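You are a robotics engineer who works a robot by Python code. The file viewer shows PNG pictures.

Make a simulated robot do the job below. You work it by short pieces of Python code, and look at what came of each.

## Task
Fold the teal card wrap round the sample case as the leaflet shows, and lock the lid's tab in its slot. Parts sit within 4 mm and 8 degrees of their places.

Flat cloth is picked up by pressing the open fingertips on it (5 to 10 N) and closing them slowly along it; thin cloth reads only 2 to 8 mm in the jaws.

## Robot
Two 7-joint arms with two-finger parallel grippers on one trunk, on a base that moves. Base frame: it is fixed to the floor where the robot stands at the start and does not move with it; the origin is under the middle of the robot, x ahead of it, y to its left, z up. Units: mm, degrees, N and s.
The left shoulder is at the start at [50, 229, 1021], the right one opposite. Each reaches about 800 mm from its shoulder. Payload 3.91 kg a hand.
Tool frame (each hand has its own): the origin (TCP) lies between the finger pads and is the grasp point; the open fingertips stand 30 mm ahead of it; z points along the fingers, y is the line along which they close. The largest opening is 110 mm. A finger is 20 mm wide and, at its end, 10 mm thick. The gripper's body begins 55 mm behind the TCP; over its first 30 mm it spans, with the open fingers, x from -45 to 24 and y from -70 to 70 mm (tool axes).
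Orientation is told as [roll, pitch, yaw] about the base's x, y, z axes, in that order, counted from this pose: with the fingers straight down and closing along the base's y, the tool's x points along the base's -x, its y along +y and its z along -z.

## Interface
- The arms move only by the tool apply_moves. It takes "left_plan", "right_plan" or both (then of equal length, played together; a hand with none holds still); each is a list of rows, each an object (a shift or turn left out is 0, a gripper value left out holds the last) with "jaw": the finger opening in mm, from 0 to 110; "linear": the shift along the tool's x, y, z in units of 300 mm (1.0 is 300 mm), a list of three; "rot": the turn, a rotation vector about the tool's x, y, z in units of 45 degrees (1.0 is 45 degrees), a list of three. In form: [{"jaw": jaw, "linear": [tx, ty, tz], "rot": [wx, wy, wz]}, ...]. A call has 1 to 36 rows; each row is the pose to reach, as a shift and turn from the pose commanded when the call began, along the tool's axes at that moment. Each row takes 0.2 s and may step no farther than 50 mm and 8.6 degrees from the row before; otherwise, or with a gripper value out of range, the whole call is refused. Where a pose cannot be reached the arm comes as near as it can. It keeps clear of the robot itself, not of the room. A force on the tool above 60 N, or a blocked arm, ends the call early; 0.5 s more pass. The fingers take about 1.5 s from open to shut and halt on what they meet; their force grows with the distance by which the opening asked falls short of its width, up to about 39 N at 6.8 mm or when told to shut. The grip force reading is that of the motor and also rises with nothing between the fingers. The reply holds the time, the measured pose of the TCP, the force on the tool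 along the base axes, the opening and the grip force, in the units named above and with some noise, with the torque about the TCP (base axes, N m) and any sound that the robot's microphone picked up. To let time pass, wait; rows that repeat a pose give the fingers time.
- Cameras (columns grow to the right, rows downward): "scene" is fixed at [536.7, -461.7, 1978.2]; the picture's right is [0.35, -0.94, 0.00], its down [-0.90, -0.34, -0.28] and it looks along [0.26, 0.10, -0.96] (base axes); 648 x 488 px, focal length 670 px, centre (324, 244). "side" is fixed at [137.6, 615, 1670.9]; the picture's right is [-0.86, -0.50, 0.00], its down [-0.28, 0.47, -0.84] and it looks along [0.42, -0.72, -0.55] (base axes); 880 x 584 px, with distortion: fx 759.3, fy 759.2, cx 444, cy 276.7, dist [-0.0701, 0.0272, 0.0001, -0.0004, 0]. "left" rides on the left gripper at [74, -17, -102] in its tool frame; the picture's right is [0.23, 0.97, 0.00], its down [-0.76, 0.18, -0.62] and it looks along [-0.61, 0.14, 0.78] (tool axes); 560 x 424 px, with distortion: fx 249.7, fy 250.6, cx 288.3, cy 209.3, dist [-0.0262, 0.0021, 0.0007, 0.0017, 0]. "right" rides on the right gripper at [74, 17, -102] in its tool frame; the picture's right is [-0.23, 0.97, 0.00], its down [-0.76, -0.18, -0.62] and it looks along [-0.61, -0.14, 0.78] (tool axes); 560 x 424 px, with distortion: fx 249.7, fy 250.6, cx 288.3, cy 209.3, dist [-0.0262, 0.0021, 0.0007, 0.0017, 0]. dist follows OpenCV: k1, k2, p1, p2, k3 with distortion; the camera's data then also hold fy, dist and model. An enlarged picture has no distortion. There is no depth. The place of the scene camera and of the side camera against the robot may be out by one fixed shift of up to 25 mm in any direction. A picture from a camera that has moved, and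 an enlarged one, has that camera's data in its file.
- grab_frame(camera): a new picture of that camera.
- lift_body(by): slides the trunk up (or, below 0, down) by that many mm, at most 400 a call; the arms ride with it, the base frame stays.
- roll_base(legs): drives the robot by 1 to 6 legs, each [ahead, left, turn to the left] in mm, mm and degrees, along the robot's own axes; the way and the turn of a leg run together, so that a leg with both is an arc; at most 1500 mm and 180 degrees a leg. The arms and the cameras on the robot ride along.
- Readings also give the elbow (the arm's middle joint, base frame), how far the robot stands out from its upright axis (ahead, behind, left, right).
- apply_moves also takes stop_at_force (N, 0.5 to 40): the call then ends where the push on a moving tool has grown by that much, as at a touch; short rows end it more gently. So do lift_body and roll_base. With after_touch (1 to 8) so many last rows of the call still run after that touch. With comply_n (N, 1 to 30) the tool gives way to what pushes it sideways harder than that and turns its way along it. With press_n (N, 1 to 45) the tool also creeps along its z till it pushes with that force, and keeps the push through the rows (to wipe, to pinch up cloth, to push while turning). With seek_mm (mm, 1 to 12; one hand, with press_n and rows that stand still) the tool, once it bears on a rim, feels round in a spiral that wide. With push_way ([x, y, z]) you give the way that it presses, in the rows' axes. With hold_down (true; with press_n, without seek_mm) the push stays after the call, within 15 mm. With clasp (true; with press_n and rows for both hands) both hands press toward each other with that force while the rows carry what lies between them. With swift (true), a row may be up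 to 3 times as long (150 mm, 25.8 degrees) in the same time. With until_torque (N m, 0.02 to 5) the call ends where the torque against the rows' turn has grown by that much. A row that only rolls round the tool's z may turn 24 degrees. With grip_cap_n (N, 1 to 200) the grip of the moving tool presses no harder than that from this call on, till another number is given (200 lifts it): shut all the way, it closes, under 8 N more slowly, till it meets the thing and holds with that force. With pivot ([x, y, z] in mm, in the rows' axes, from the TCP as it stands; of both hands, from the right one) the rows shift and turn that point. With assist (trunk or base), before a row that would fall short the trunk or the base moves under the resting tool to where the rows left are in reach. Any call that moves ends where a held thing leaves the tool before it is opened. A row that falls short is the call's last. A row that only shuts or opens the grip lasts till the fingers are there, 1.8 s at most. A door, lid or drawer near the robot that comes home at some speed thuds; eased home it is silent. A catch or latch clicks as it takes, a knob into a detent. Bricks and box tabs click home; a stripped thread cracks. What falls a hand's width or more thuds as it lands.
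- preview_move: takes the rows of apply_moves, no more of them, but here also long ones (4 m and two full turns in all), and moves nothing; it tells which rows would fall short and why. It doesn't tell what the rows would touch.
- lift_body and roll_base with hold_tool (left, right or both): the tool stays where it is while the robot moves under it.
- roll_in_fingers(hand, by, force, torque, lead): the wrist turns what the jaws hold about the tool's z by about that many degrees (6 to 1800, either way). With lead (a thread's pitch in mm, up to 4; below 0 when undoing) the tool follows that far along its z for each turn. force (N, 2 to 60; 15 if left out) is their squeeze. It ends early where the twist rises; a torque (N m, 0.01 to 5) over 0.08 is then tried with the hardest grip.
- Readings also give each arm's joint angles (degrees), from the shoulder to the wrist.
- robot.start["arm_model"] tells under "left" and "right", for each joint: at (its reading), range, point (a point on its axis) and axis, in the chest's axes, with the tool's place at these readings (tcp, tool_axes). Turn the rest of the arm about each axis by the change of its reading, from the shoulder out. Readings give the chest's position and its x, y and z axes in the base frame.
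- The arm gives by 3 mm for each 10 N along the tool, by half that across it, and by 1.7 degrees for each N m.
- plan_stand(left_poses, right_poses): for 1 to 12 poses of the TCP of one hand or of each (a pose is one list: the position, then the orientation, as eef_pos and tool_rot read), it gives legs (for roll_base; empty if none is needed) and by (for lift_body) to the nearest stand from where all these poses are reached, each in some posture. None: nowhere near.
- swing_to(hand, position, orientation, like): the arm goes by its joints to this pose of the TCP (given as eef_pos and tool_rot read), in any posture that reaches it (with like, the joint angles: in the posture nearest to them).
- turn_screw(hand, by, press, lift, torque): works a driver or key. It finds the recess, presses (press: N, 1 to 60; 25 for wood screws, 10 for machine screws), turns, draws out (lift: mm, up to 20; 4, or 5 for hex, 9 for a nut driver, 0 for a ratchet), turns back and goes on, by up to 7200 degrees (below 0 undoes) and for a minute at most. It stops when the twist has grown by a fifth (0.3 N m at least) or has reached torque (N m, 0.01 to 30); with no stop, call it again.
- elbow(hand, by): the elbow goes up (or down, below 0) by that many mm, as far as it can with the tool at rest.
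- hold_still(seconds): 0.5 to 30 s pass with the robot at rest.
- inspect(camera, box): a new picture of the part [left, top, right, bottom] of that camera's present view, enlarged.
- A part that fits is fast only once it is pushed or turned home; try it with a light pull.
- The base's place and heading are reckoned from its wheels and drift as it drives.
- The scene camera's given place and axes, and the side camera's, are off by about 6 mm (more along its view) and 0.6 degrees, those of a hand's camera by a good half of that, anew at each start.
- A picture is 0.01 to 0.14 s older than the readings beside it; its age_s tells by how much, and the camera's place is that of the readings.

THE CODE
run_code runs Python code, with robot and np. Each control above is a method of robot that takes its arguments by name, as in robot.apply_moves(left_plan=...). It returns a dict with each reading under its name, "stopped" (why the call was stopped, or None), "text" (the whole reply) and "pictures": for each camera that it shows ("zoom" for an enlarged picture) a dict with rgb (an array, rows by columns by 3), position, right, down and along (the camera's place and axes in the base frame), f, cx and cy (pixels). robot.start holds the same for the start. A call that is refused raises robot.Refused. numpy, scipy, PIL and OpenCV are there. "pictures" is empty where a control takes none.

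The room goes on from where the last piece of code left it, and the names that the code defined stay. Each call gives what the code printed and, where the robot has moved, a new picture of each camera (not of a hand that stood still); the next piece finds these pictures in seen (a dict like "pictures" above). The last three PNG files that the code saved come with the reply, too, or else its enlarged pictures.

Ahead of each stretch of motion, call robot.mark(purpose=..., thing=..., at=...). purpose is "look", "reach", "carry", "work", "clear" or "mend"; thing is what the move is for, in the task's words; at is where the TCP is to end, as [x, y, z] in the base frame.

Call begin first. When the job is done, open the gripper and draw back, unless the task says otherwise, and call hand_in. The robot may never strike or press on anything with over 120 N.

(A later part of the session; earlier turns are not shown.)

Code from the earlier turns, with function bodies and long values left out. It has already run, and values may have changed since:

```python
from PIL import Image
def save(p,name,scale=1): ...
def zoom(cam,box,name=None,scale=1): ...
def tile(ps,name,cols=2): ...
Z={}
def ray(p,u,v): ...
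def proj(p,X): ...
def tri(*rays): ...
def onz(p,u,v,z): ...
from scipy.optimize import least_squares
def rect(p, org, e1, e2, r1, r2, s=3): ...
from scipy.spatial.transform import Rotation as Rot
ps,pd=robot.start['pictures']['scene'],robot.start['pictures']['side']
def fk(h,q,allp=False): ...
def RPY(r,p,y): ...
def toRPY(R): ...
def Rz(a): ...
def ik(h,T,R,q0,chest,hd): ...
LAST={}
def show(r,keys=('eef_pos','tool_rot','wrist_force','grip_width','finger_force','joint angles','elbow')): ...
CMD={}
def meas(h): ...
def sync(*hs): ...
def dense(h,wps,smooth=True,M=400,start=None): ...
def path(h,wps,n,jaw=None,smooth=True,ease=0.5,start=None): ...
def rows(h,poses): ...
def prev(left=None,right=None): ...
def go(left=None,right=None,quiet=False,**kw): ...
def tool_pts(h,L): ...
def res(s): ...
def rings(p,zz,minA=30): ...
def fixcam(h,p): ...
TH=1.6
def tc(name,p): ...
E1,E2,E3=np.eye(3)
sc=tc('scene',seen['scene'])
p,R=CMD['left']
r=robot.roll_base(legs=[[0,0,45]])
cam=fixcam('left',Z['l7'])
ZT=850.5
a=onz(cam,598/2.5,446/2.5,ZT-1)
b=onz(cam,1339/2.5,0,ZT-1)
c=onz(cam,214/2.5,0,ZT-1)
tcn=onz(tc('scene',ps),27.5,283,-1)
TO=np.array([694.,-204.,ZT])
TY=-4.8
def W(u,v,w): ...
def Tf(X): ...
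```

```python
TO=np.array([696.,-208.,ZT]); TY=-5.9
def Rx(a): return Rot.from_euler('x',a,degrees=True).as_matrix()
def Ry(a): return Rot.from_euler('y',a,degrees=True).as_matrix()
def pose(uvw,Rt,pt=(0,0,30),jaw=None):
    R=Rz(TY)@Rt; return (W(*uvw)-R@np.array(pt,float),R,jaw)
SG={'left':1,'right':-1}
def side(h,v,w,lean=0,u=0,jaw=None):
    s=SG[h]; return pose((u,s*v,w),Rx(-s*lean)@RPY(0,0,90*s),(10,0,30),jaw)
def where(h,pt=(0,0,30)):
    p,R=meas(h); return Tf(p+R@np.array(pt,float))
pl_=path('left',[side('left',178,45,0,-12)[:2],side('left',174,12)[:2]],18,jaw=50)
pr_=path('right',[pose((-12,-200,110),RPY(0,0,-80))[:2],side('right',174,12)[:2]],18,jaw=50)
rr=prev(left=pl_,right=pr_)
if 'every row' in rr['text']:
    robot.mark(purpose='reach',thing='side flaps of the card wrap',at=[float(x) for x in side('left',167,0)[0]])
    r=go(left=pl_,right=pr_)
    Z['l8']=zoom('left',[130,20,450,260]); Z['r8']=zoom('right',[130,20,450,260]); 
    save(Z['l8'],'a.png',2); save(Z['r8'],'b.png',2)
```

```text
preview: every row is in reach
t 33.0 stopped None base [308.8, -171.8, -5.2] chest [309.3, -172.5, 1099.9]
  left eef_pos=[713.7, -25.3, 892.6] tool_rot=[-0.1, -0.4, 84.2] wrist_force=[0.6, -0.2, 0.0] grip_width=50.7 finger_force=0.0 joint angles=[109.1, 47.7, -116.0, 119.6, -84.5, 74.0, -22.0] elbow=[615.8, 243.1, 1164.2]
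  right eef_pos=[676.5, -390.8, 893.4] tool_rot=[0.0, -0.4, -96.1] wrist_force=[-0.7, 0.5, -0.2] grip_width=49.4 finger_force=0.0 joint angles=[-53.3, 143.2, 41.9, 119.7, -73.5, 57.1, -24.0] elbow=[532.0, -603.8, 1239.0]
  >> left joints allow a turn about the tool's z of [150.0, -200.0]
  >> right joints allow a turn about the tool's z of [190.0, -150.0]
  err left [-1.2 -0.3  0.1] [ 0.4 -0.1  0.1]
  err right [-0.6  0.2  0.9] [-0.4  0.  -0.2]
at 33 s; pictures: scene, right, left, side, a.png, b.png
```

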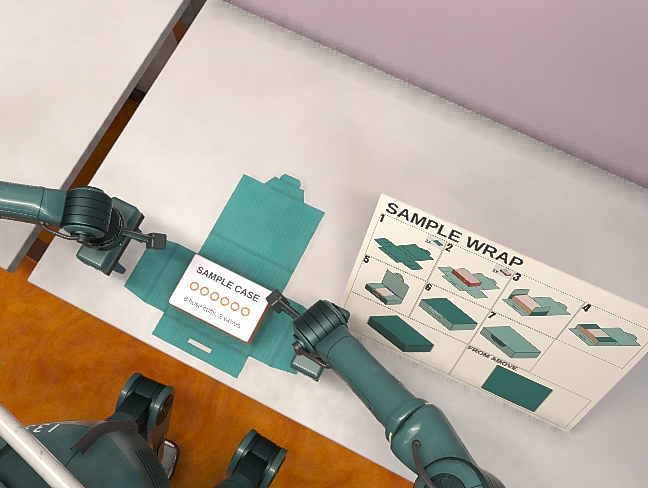

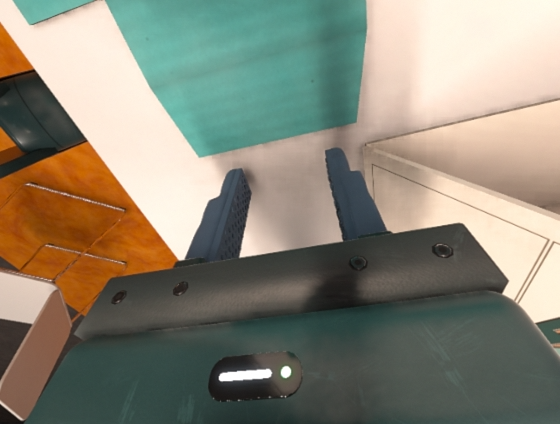

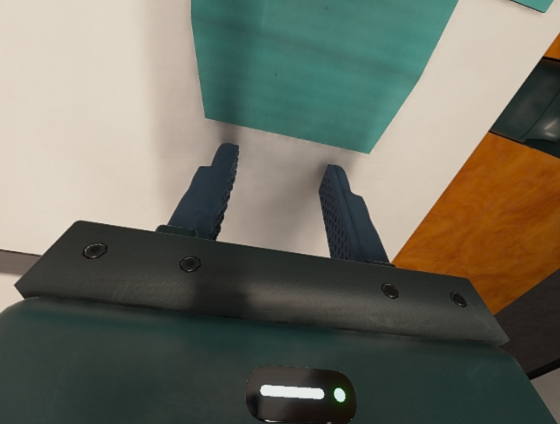

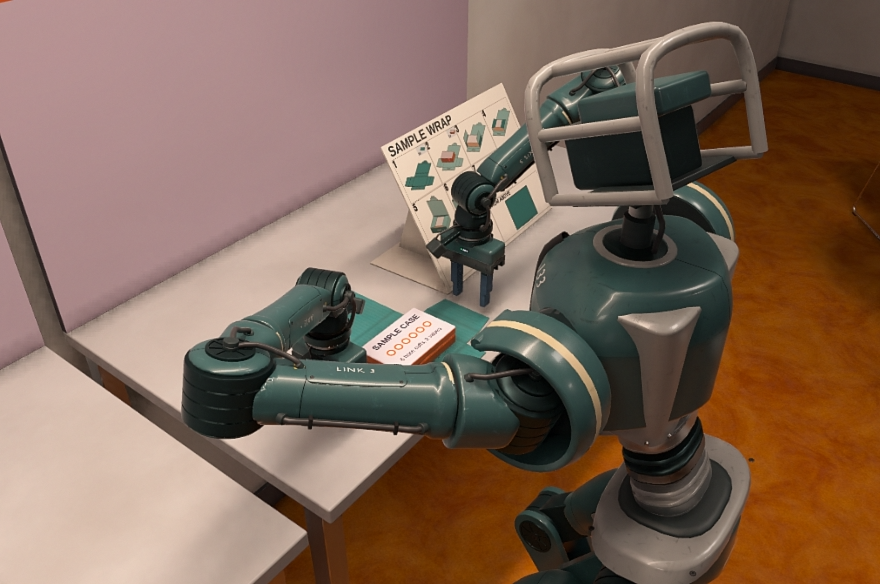

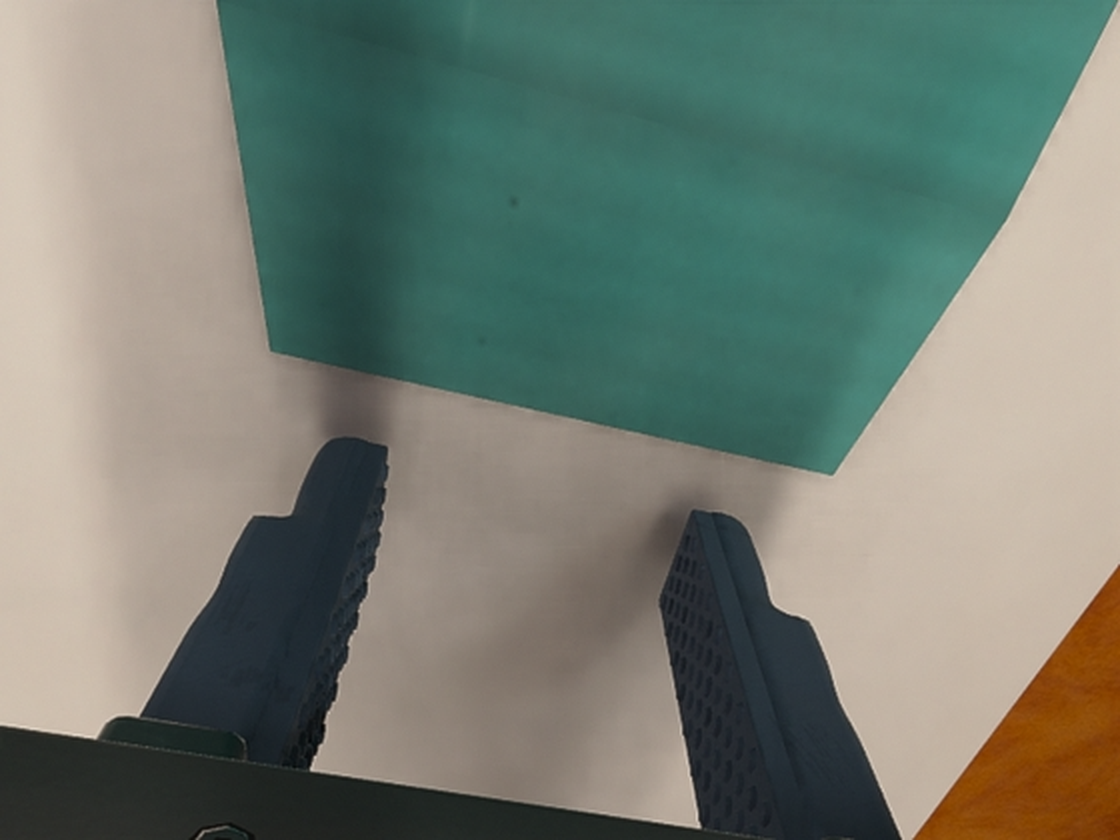

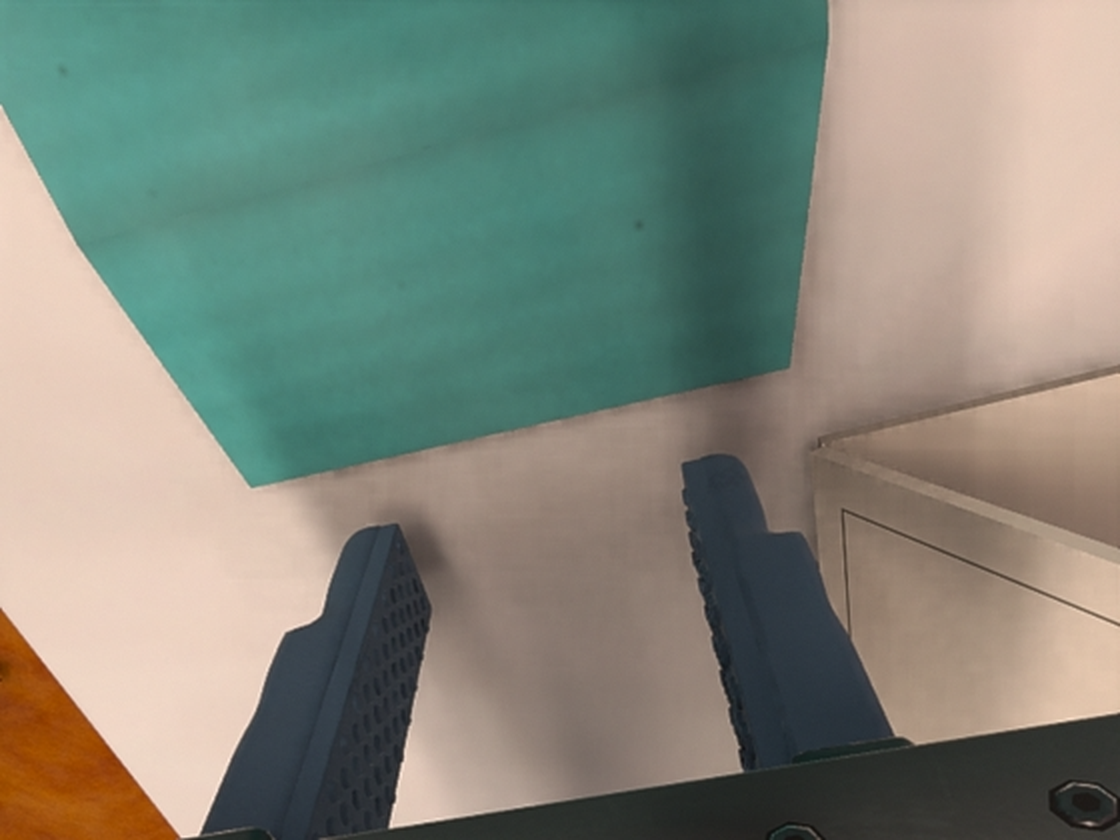

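```python
POSE8={h:meas(h) for h in SG}; J8={h:LAST[h+'_grip_width'] for h in SG}
HC={'left':np.r_[0,4.6,0,0,0,0.],'right':np.zeros(6)}
def hcam(h,p,s=None,Rtool=None):
    s=HC[h] if s is None else s; R=meas(h)[1] if Rtool is None else Rtool
    c=dict(p); a=np.array([p['right'],p['down'],p['along']])@Rot.from_rotvec(R@np.radians(s[3:])).as_matrix().T
    c.update(position=p['position']+R@s[:3],right=a[0],down=a[1],along=a[2]); return c
def toT(c,to=None,ty=None):
    to=TO if to is None else to; ty=TY if ty is None else ty
    c=dict(c); R=Rz(ty); c.update(position=(c['position']-to)@R,right=c['right']@R,down=c['down']@R,along=c['along']@R); return c
FO={'left':[((10,-1,30),(388,446)),((10,1,30),(693,509)),((-10,1,30),(659,603))],'right':[((10,-1,30),(398,523)),((-10,-1,30),(432,611)),((10,1,30),(681,464))]}
BO={'left':[((49.6,166.4),(271,351)),((-49.6,166.4),(833,475))],'right':[((-49.6,-166.4),(252,488)),((49.6,-166.4),(790,368))]}
BF={'left':[((-98.85,81.8),(545.5,13))],'right':[((-98.85,-81.8),(30,26))]}
full={h:seen[h] for h in SG}
def res(x):
    out=[]
    for i,(h,k) in enumerate((('left','l8'),('right','r8'))):
        s=x[4+6*i:10+6*i]; p,R=POSE8[h]; c=hcam(h,Z[k],s,R)
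        for X,uv in FO[h]: out+=list((proj(c,p+R@np.array([X[0],X[1]*(J8[h]/2+1),X[2]]))[0]-np.array(uv)/2)/1.5)
        for X,uv in BO[h]: out+=list((proj(toT(c,x[:3],x[3]),X+(TH,))[0]-np.array(uv)/2)/1.0)
        for X,uv in BF[h]: out+=list((proj(toT(hcam(h,full[h],s,R),x[:3],x[3]),X+(TH,))[0]-np.array(uv))/2)
        out+=list((s[:3]-HC[h][:3])/3)+list(s[3:]/0.35)
    out.append((x[2]-850.5)/1.0)
    return np.array(out)
o=least_squares(res,np.r_[TO,TY,HC['left'],HC['right']]); print(np.round(o.x,2).tolist()); print(o.fun)
TO=o.x[:3].copy(); TY=o.x[3]; HC={'left':o.x[4:10].copy(),'right':o.x[10:16].copy()}
for h in SG: print(h,where(h,(10,-26,30)),where(h,(10,26,30)))
Z['d8']=zoom('side',[425,255,515,325],'a.png',1.5)
print(proj(tc('side',Z['d8']),[where('right',(10,25.7,30)),where('right',(-10,25.7,30)),where('right',(10,-25.7,30))])*1.5)
Z['s8']=zoom('scene',[90,230,170,290],'b.png',1.5)
print(proj(tc('scene',Z['s8']),[where('left',(10,26.3,30)),where('left',(10,35,30))])*1.5)
```

```text
[692.54, -207.6, 850.86, -6.03, 0.33, 5.46, 0.04, -0.21, 0.05, 0.22, 1.0, 1.67, -3.82, 0.01, -0.09, -0.02]
[-0.3 -0.1  0.1  0.1  0.  -0.   0.4 -0.4 -0.5  0.5  0.3 -0.3  0.1  0.3  0.  -0.6  0.2  0.6 -0.7  0.1 -0.2  0.6  0.7 -0.5  0.3  0.2 -0.2 -0.1  0.1 -0.4  0.3
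  0.6 -1.3  0.  -0.3 -0.1  0.4]
left [ 28.  173.8  11.7] [-24.  173.6  11.6]
right [ -22.7 -174.1   12.5] [  29.3 -174.1   12.5]
[[492.9 511.4]
 [570.2 449.8]
 [777.7 632.5]]
[[443.3 486.9]
 [411.1 540.8]]
at 33 s; pictures: a.png, b.png
```

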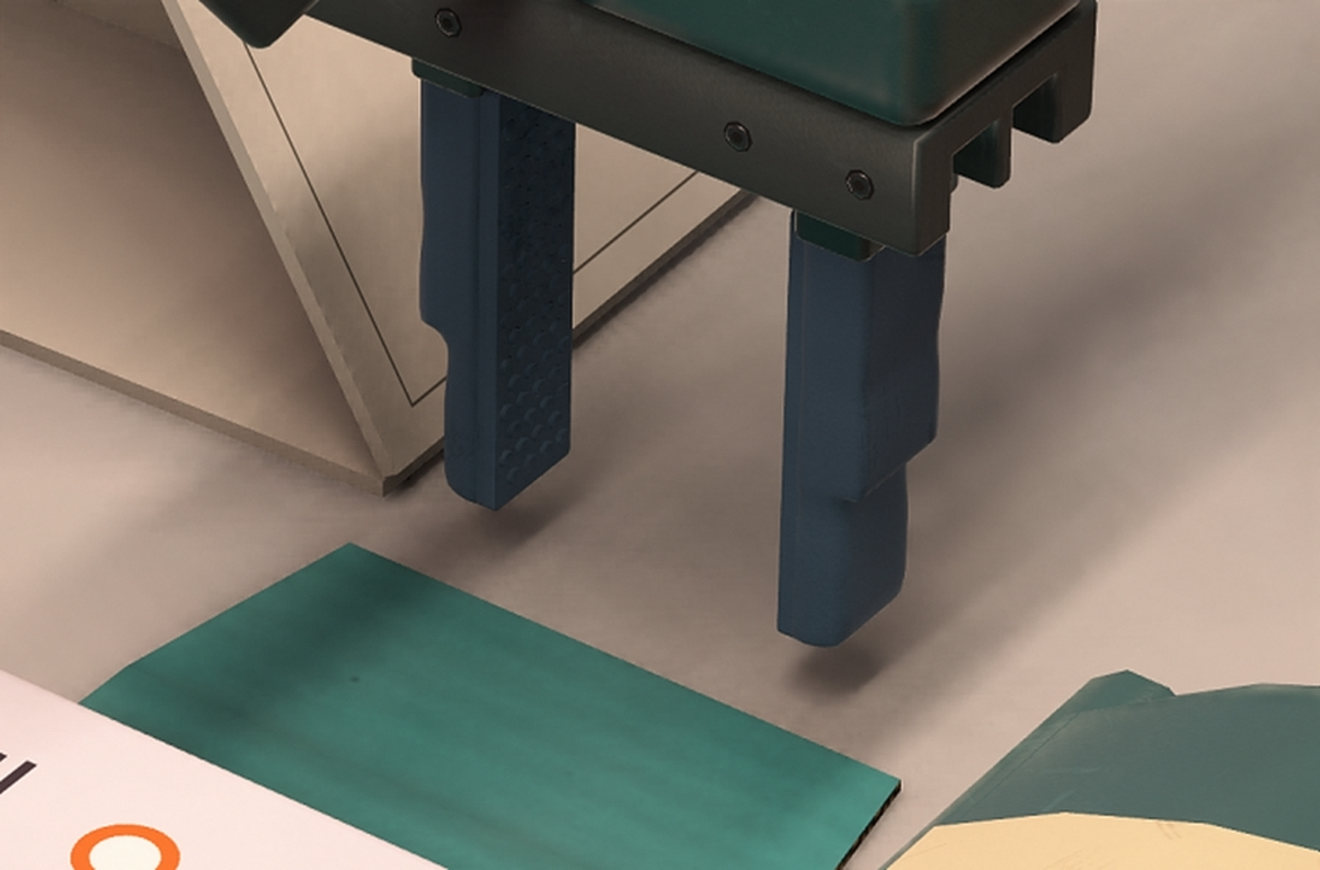

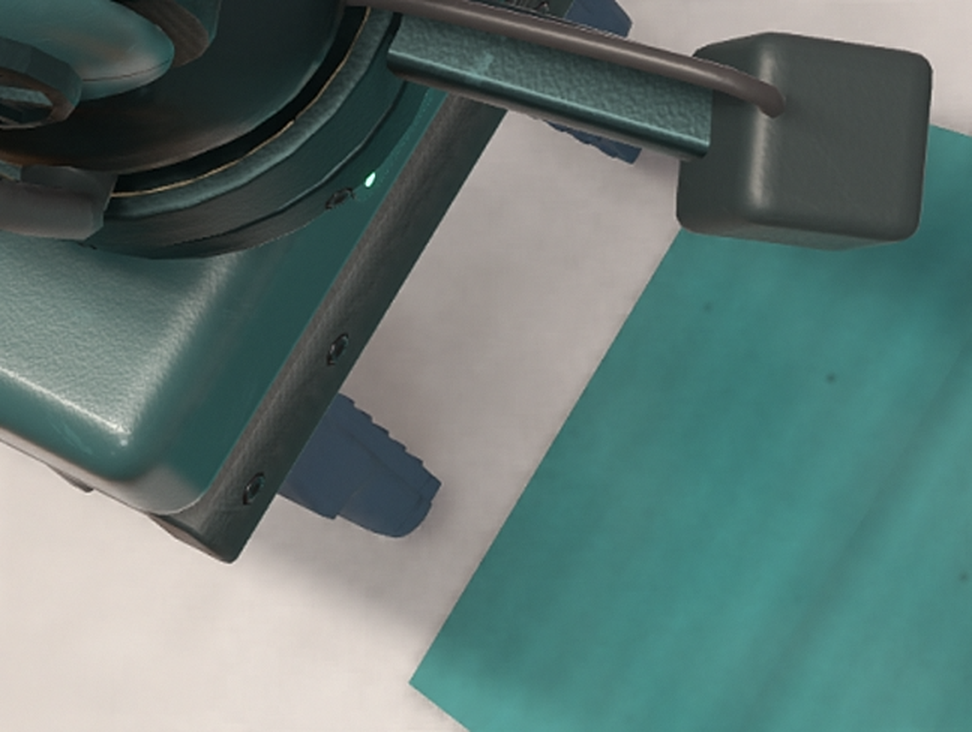

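```python
def halfsync(h,a=0.7):
    p,R=CMD[h]; m,Rm=meas(h); CMD[h]=(p+a*(m-p),Rot.from_rotvec(a*Rot.from_matrix(Rm@R.T).as_rotvec()).as_matrix()@R)
for h in SG: halfsync(h)
def both(L,**kw): return {h:[side(h,*a,**kw) for a in L] for h in SG}
def rep(r):
    for h in SG: print(h,'edge',where(h,(10,0,30)),'F',r[h+'_wrist_force'],'mean',r.get(h+'_mean force'),'M',r[h+'_moment'],'jaw',r[h+'_grip_width'])
    print('t',r['time_s'],r['stopped'],[ (k,r[k]) for k in r if 'sound' in k or 'hear' in k])
r=go(**both([(172,8,-0.2),(169.5,3.5,-0.4),(168.3,1,-0.5),(168,-0.1,-0.5)]),quiet=True); rep(r)
Z['d9']=zoom('side',[435,275,505,325],'a.png',1.2)
tile([zoom('left',[190,90,390,240]),zoom('right',[180,90,380,240])],'b.png')
```

```text
err left [ 1.  -0.3 -0. ] [-0.2 -0.3  0. ]
  err right [ 1.3 -0.7 -0.6] [ 0.1 -0.  -0.1]
left edge [  1.2 167.7  -0.1] F [0.1, 0.0, 0.8] mean None M [-0.01, -0.03, -0.01] jaw 50.7
right edge [   1.4 -168.6   -0.7] F [0.8, -0.5, -0.1] mean None M [-0.01, 0.02, 0.03] jaw 49.4
t 34.2 None []
at 34 s; pictures: scene, right, left, side, a.png, b.png
```

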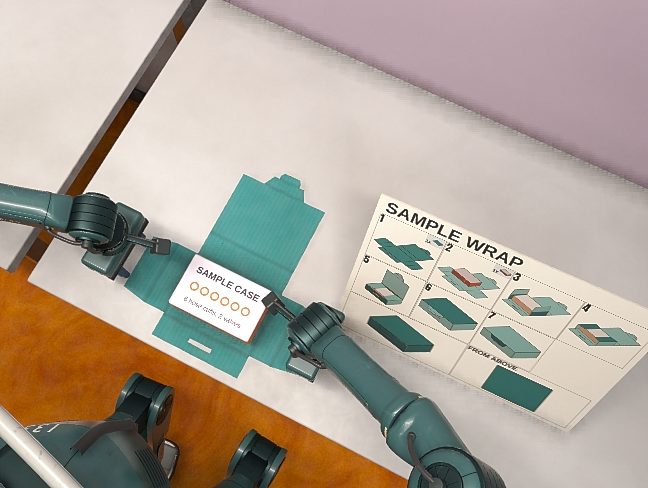

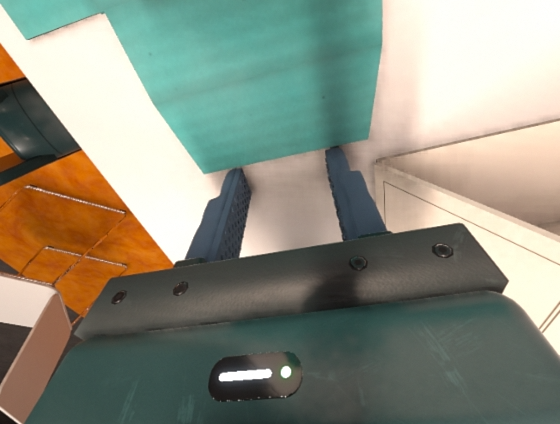

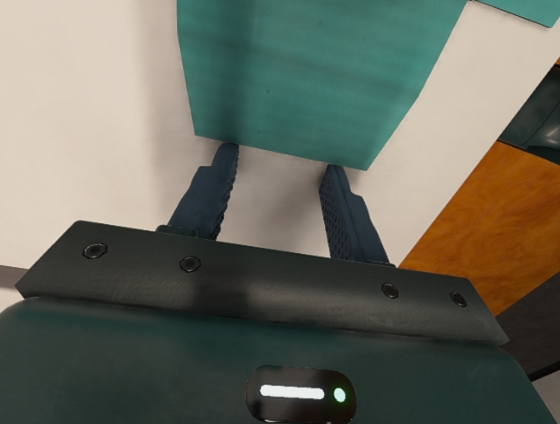

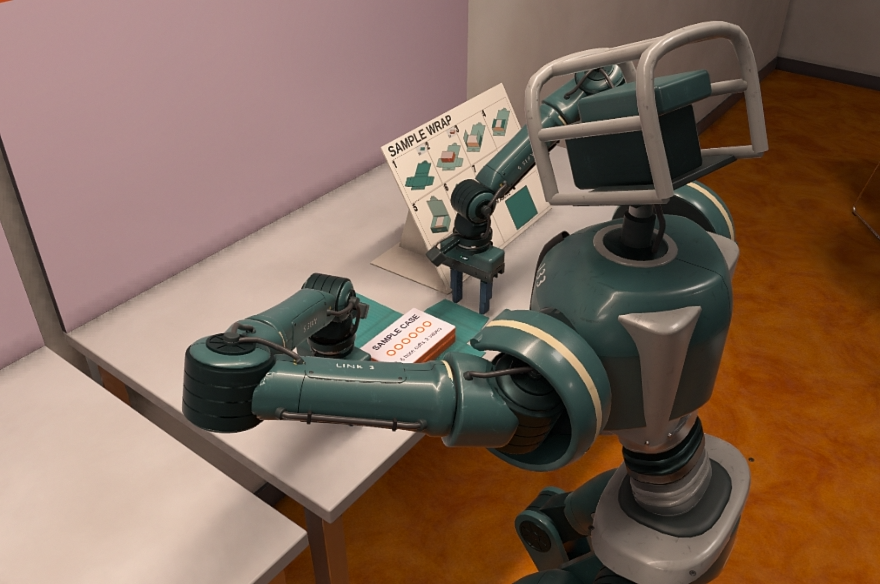

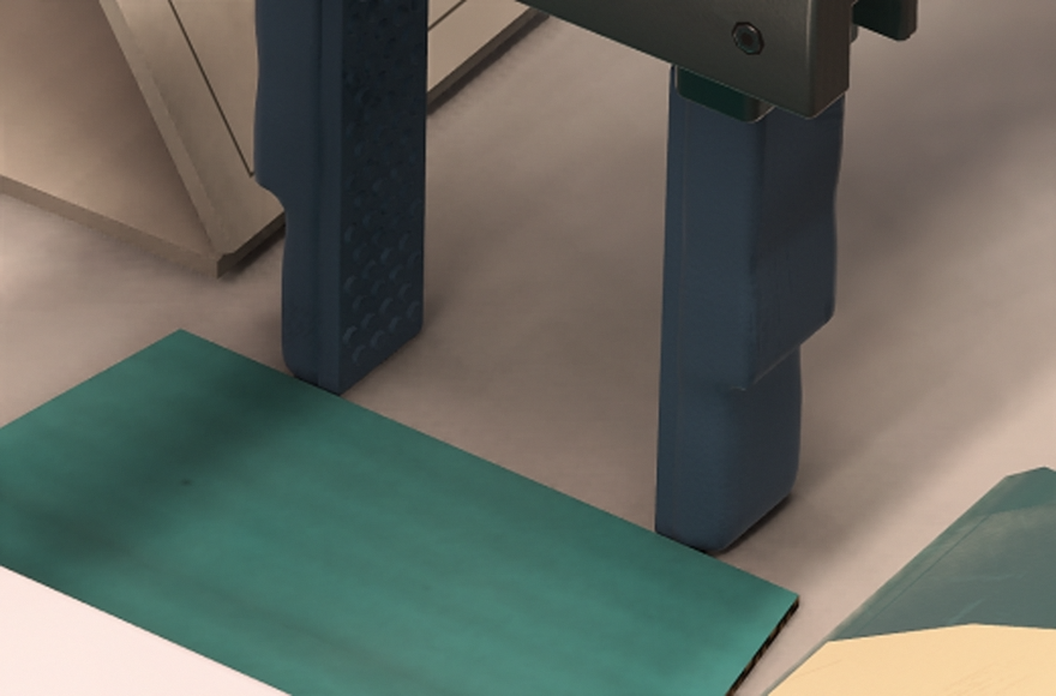

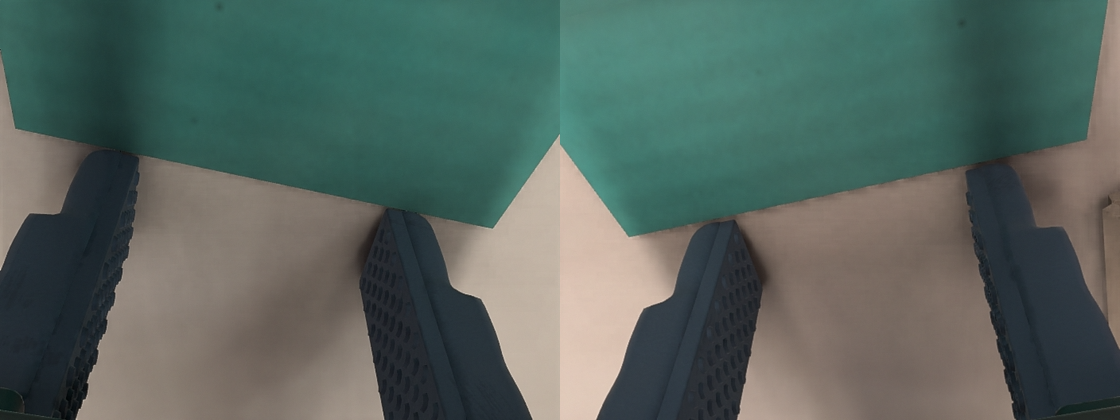

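```python
robot.mark(purpose='work',thing='side walls of the card wrap',at=[float(x) for x in side('left',150,45)[0]])
r=go(**both([(167,-0.7,-0.5),(165.6,-0.7,-0.5),(165.6,-0.7,-0.5)]),quiet=True); rep(r)
Z['d9']=zoom('side',[435,275,505,325],'a.png',1.2)
tile([zoom('left',[190,90,390,240]),zoom('right',[180,90,380,240])],'b.png')
```

```text
err left [1.4 0.1 0.6] [-0.1 -0.1  0.2]
  err right [-0.6 -1.1 -0.2] [0.  0.1 0. ]
left edge [  1.5 165.8  -0.1] F [-0.4, 3.7, 1.5] mean None M [0.1, 0.02, -0.01] jaw 50.7
right edge [  -0.5 -166.8   -0.9] F [0.2, -4.3, 2.6] mean None M [-0.08, 0.07, 0.08] jaw 49.4
t 35.1 None []
at 35 s; pictures: scene, side, a.png, b.png
```

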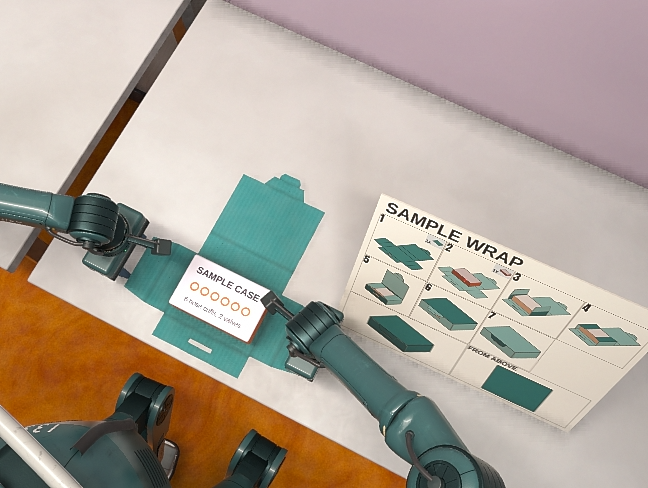

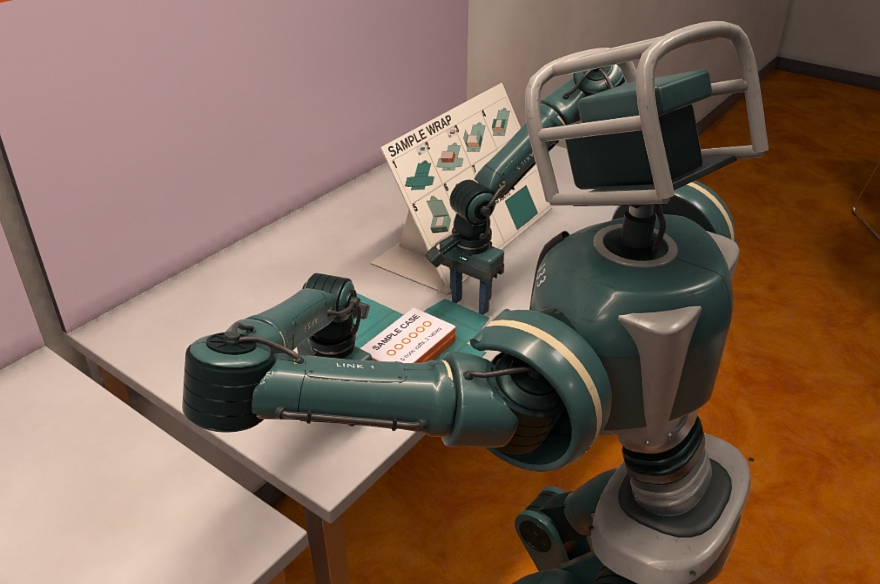

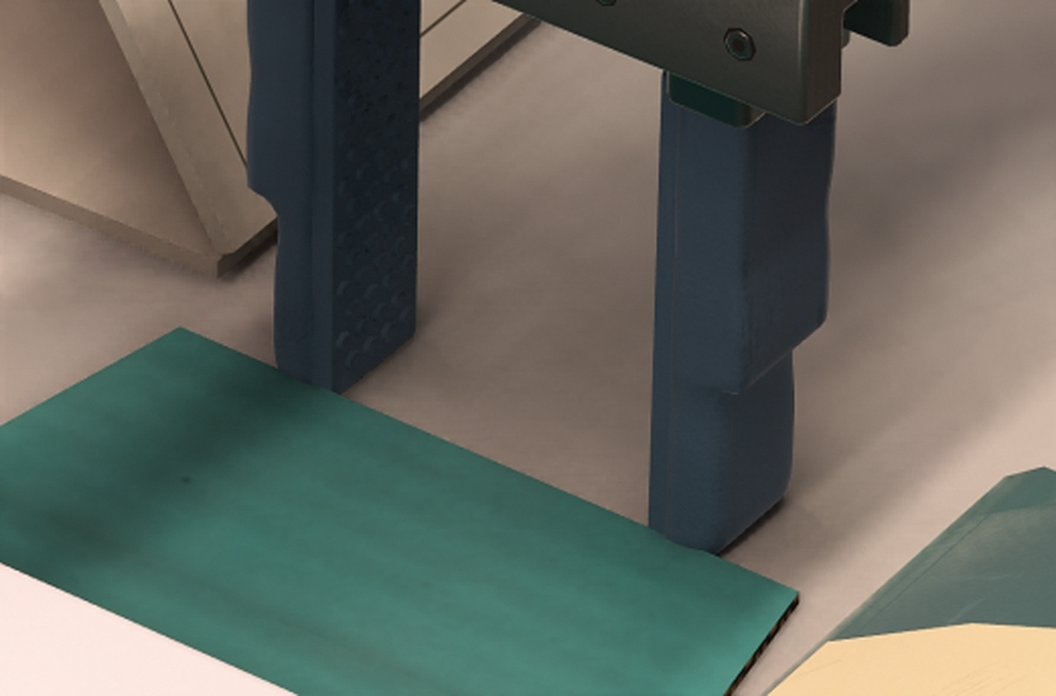

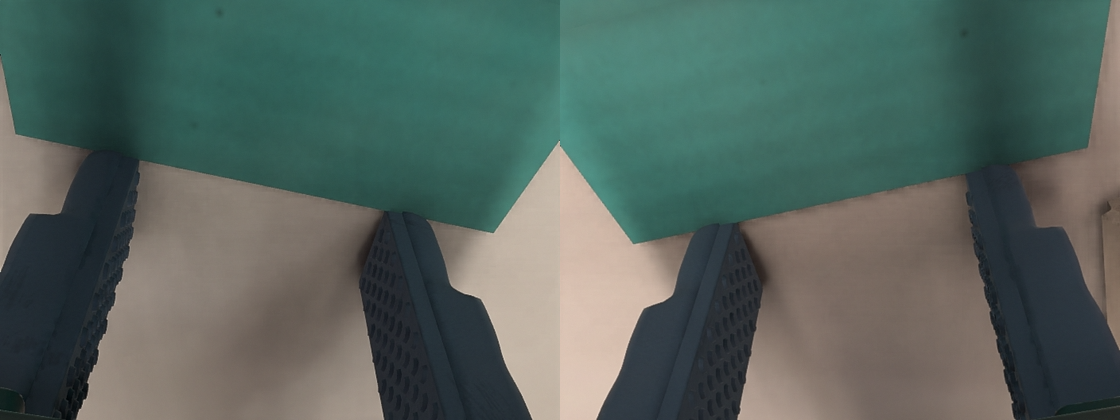

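```python
L1,L2,V0=39.5,44,83
def tip(a,b):
    a,b=np.radians(a),np.radians(b); return V0+L1*np.cos(a)+L2*np.cos(a+b), L1*np.sin(a)+L2*np.sin(a+b)
L=[(tip(a,a)[0]-1.2,tip(a,a)[1]-0.7,-0.5+max(0,a-6)*0.4) for a in (1,2.2,3.8,5.6,7.6,10,12.5,15,17.5,20)]
r=go(**both(L),quiet=True); rep(r)
Z['d9']=zoom('side',[380,240,530,350],'a.png',1.2)
Z['s9']=zoom('scene',[115,225,335,385],'b.png',1.6)
```

```text
err left [0.7 0.6 0.1] [-0.2  0.1  0.1]
  err right [ 0.1 -2.  -1.9] [ 0.1 -0.1  0. ]
left edge [  0.6 153.2  41.2] F [0.0, 0.4, 0.3] mean None M [0.02, 0.01, 0.0] jaw 50.7
right edge [   0.4 -154.5   39.2] F [-0.5, 0.2, -0.3] mean None M [0.01, -0.01, -0.01] jaw 49.4
t 37.6 None []
at 38 s; pictures: scene, right, left, side, a.png, b.png
```

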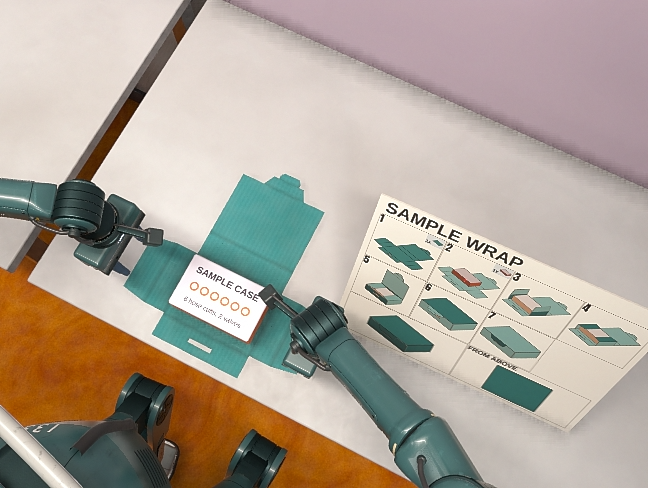

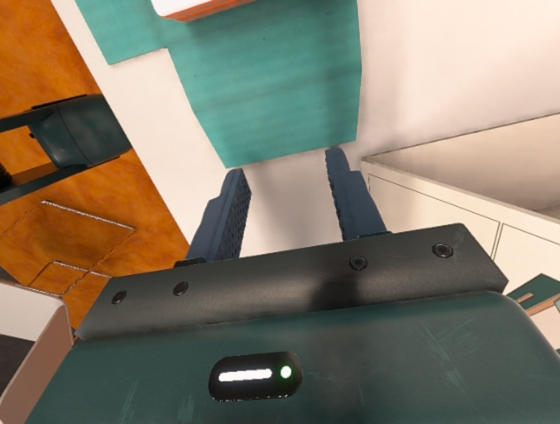

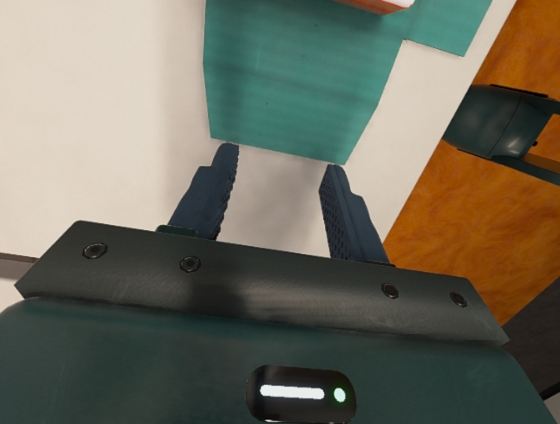

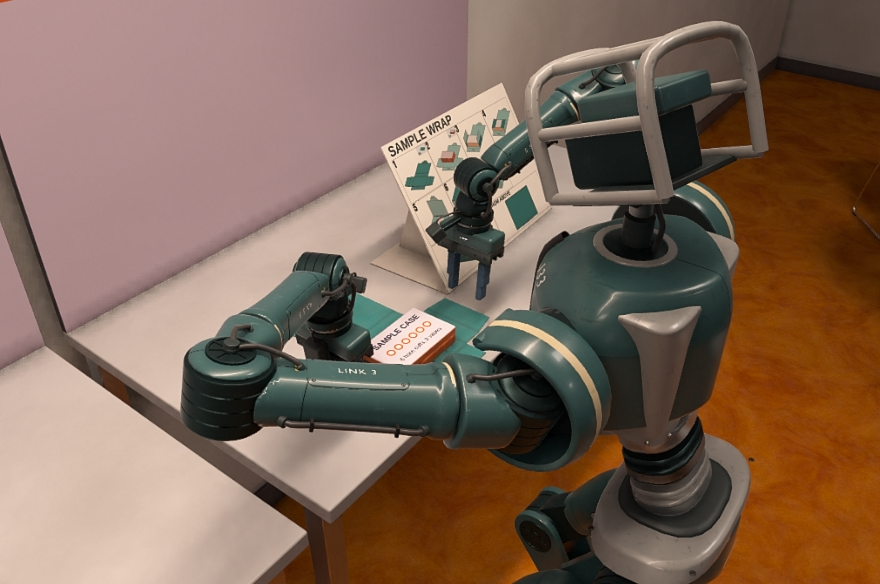

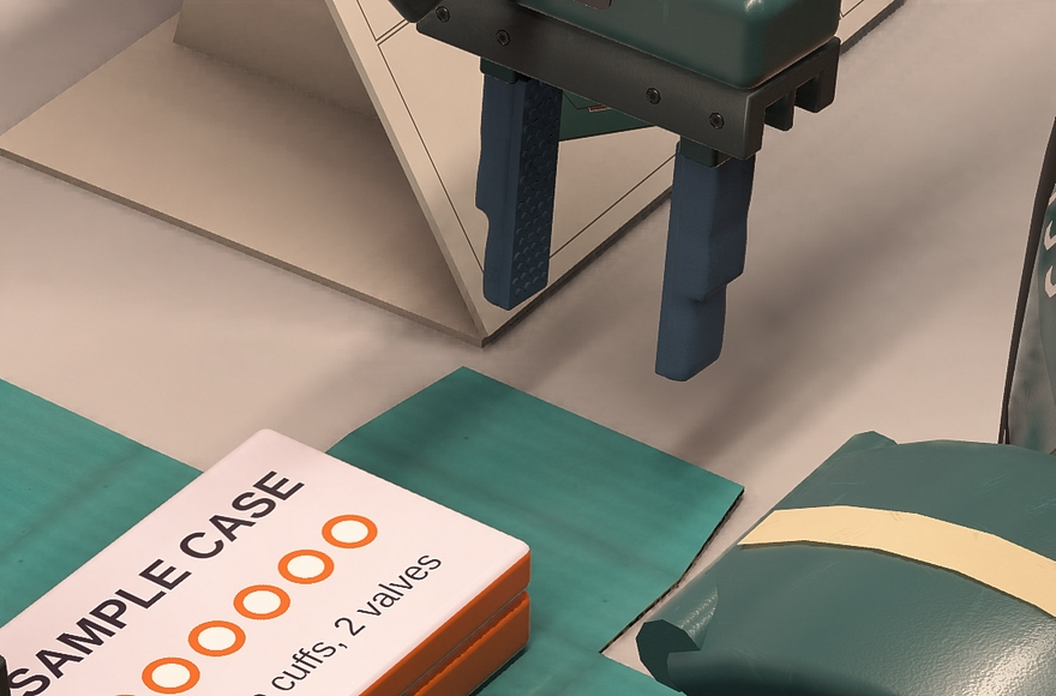

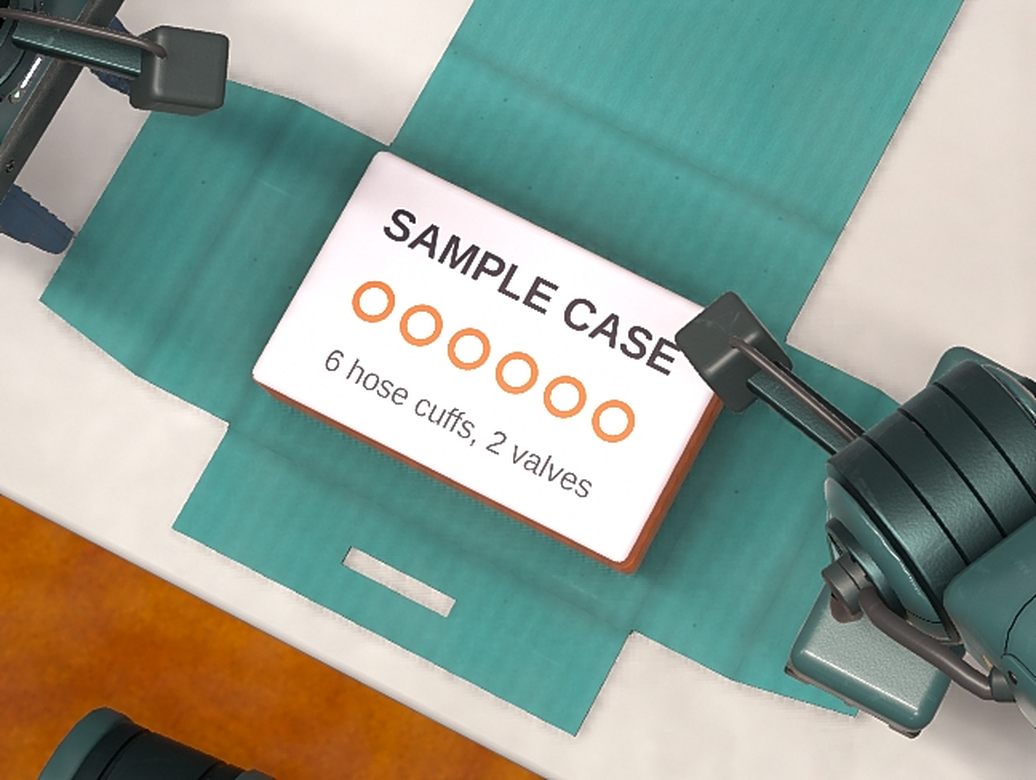

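```python
def hz(h,box,name=None,scale=1):
    return toT(hcam(h,zoom(h,box,name,scale)))
def fz(n,box,name=None,scale=1): return tc(n,zoom(n,box,name,scale))
cl=hz('left',[180,20,420,200],'a.png',2); cr=hz('right',[150,20,390,200],'b.png',2)
print(proj(cl,[(49.6,166.4,TH),(-49.6,166.4,TH),(-58.5,82.3,TH)])*2, proj(cr,[(49.6,-166.4,TH),(-49.6,-166.4,TH),(-58.5,-82.3,TH)])*2)
cd=tc('side',Z['d9']); print(proj(cd,[(49.6,-166.4,TH),(-49.6,-166.4,TH)])*1.2)
cs=tc('scene',Z['s9']); print([onz(cs,u/1.6,v/1.6,TH) for u,v in ((39,299),(172,527),(577,736),(855,717),(229,423),(634,631))])
```

```text
[[ 152.7  549.3]
 [ 756.9  677.2]
 [1043.3   97.6]] [[951.5 560.2]
 [364.1 686.8]
 [ 72.2 124.8]]
[[465.1 373.3]
 [745.2 493.8]]
[array([-49.5, 168. ,   1.6]), array([-99.3,  82.1,   1.6]), array([-98.7, -82. ,   1.6]), array([ -49.2, -165.8,    1.6]), array([-57.9,  83. ,   1.6]), array([-57.7, -82.4,   1.6])]
at 38 s; pictures: a.png, b.png
```

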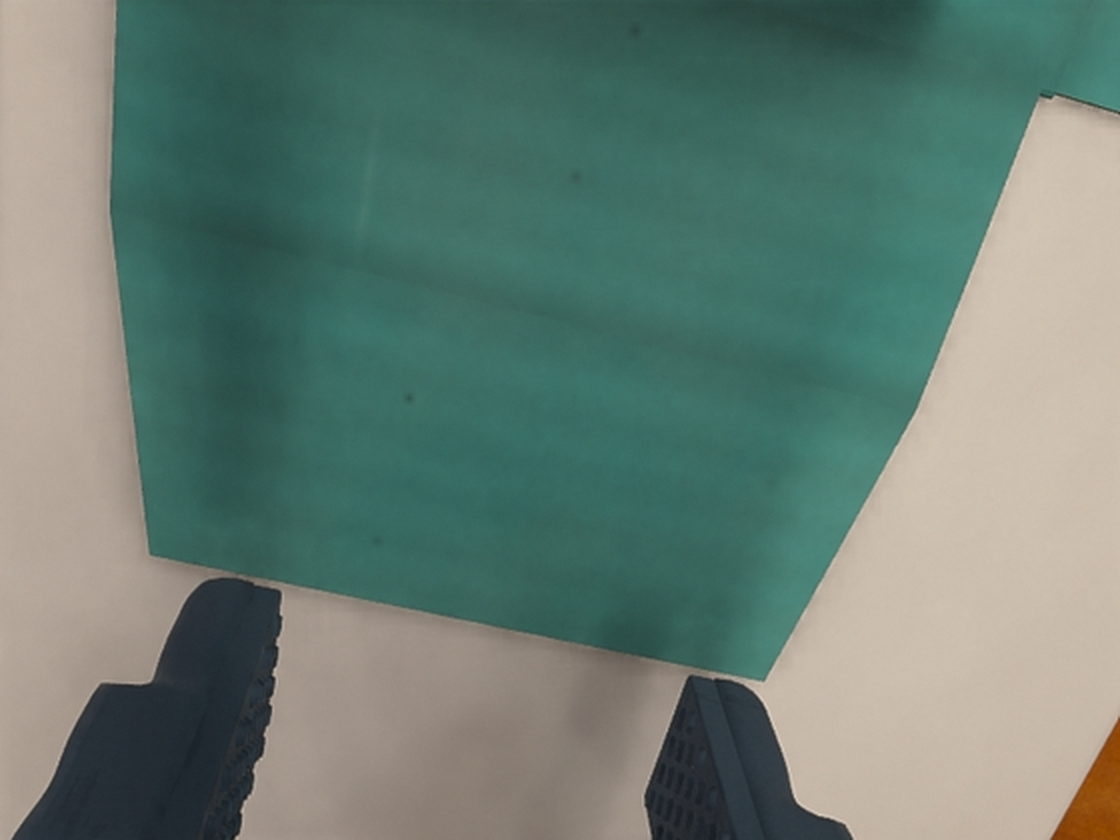

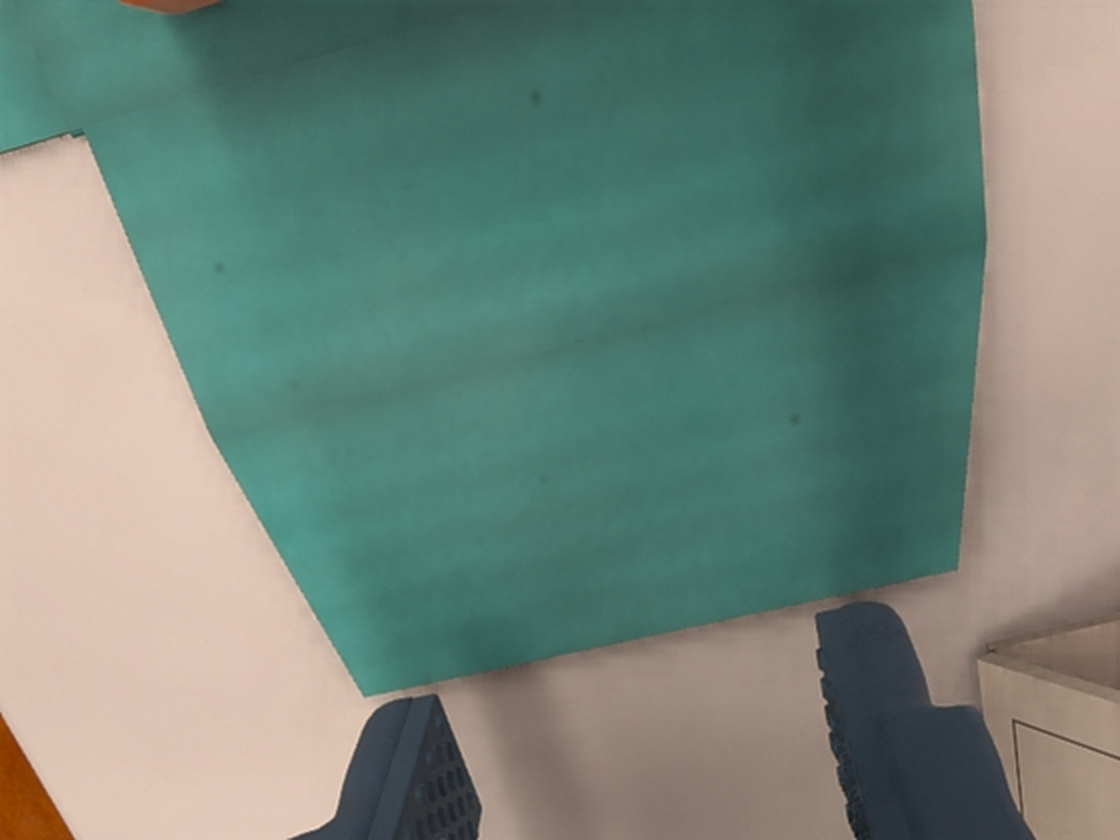

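```python
def sidec(h,v,w,lean,d,u=0,jaw=None):
    s=SG[h]; return pose((u,s*v,w),Rx(-s*lean)@RPY(0,0,90*s),(10,0,30-d),jaw)
robot.mark(purpose='mend',thing='side flaps of the card wrap',at=[float(x) for x in side('left',165,0)[0]])
r=go(**both([(160,35,4),(168,22,2),(170,9,0),(169,2,-0.5),(167.5,-0.3,-0.5),(164.6,-0.3,-0.5)]),quiet=True); rep(r)
DD={'left':3.0,'right':1.2}
if r['left_wrist_force'][1]>3 and r['right_wrist_force'][1]<-3:
    robot.mark(purpose='work',thing='side walls of the card wrap',at=[float(x) for x in side('left',156,24,12)[0]])
    pl={}
    for h in SG:
        t0=np.degrees(np.arcsin(DD[h]/44)); pl[h]=[]
        for f in (0.05,0.13,0.24,0.37,0.52,0.68,0.84,1):
            t=np.radians(t0+(35-t0)*f); pl[h].append(sidec(h,122.5+42.1*np.cos(t),-0.3+42.1*np.sin(t),-0.5+12.5*f**1.5,DD[h]))
    r=go(**pl,quiet=True); rep(r)
Z['d9']=zoom('side',[380,240,530,350],'a.png',1.2)
Z['s9']=zoom('scene',[115,225,335,385],'b.png',1.6)
```

```text
err left [-0.3  0.9 -0.7] [ 0.  -0.  -0.1]
  err right [ 0.5 -3.1 -1. ] [-0.2  0.  -0.1]
left edge [ -0.4 165.5  -1. ] F [0.6, 4.1, -0.1] mean None M [0.09, 0.0, 0.09] jaw 50.7
right edge [   0.8 -167.8   -1.4] F [-2.6, -6.8, 4.8] mean None M [-0.14, -0.07, 0.02] jaw 49.4
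t 39.2 None []
  err left [0.3 2.9 1.2] [ 0.3 -0.2  0.2]
  err right [ 0.9 -1.8 -0.4] [-0.6  0.1  0.1]
left edge [  0.2 159.4  22. ] F [0.1, 4.5, 1.8] mean None M [0.08, -0.03, 0.01] jaw 50.7
right edge [   1.1 -158.7   22.1] F [-1.3, -5.2, 2.1] mean None M [-0.1, -0.01, 0.01] jaw 49.4
t 41.1 None []
at 41 s; pictures: scene, right, left, side, a.png, b.png
```

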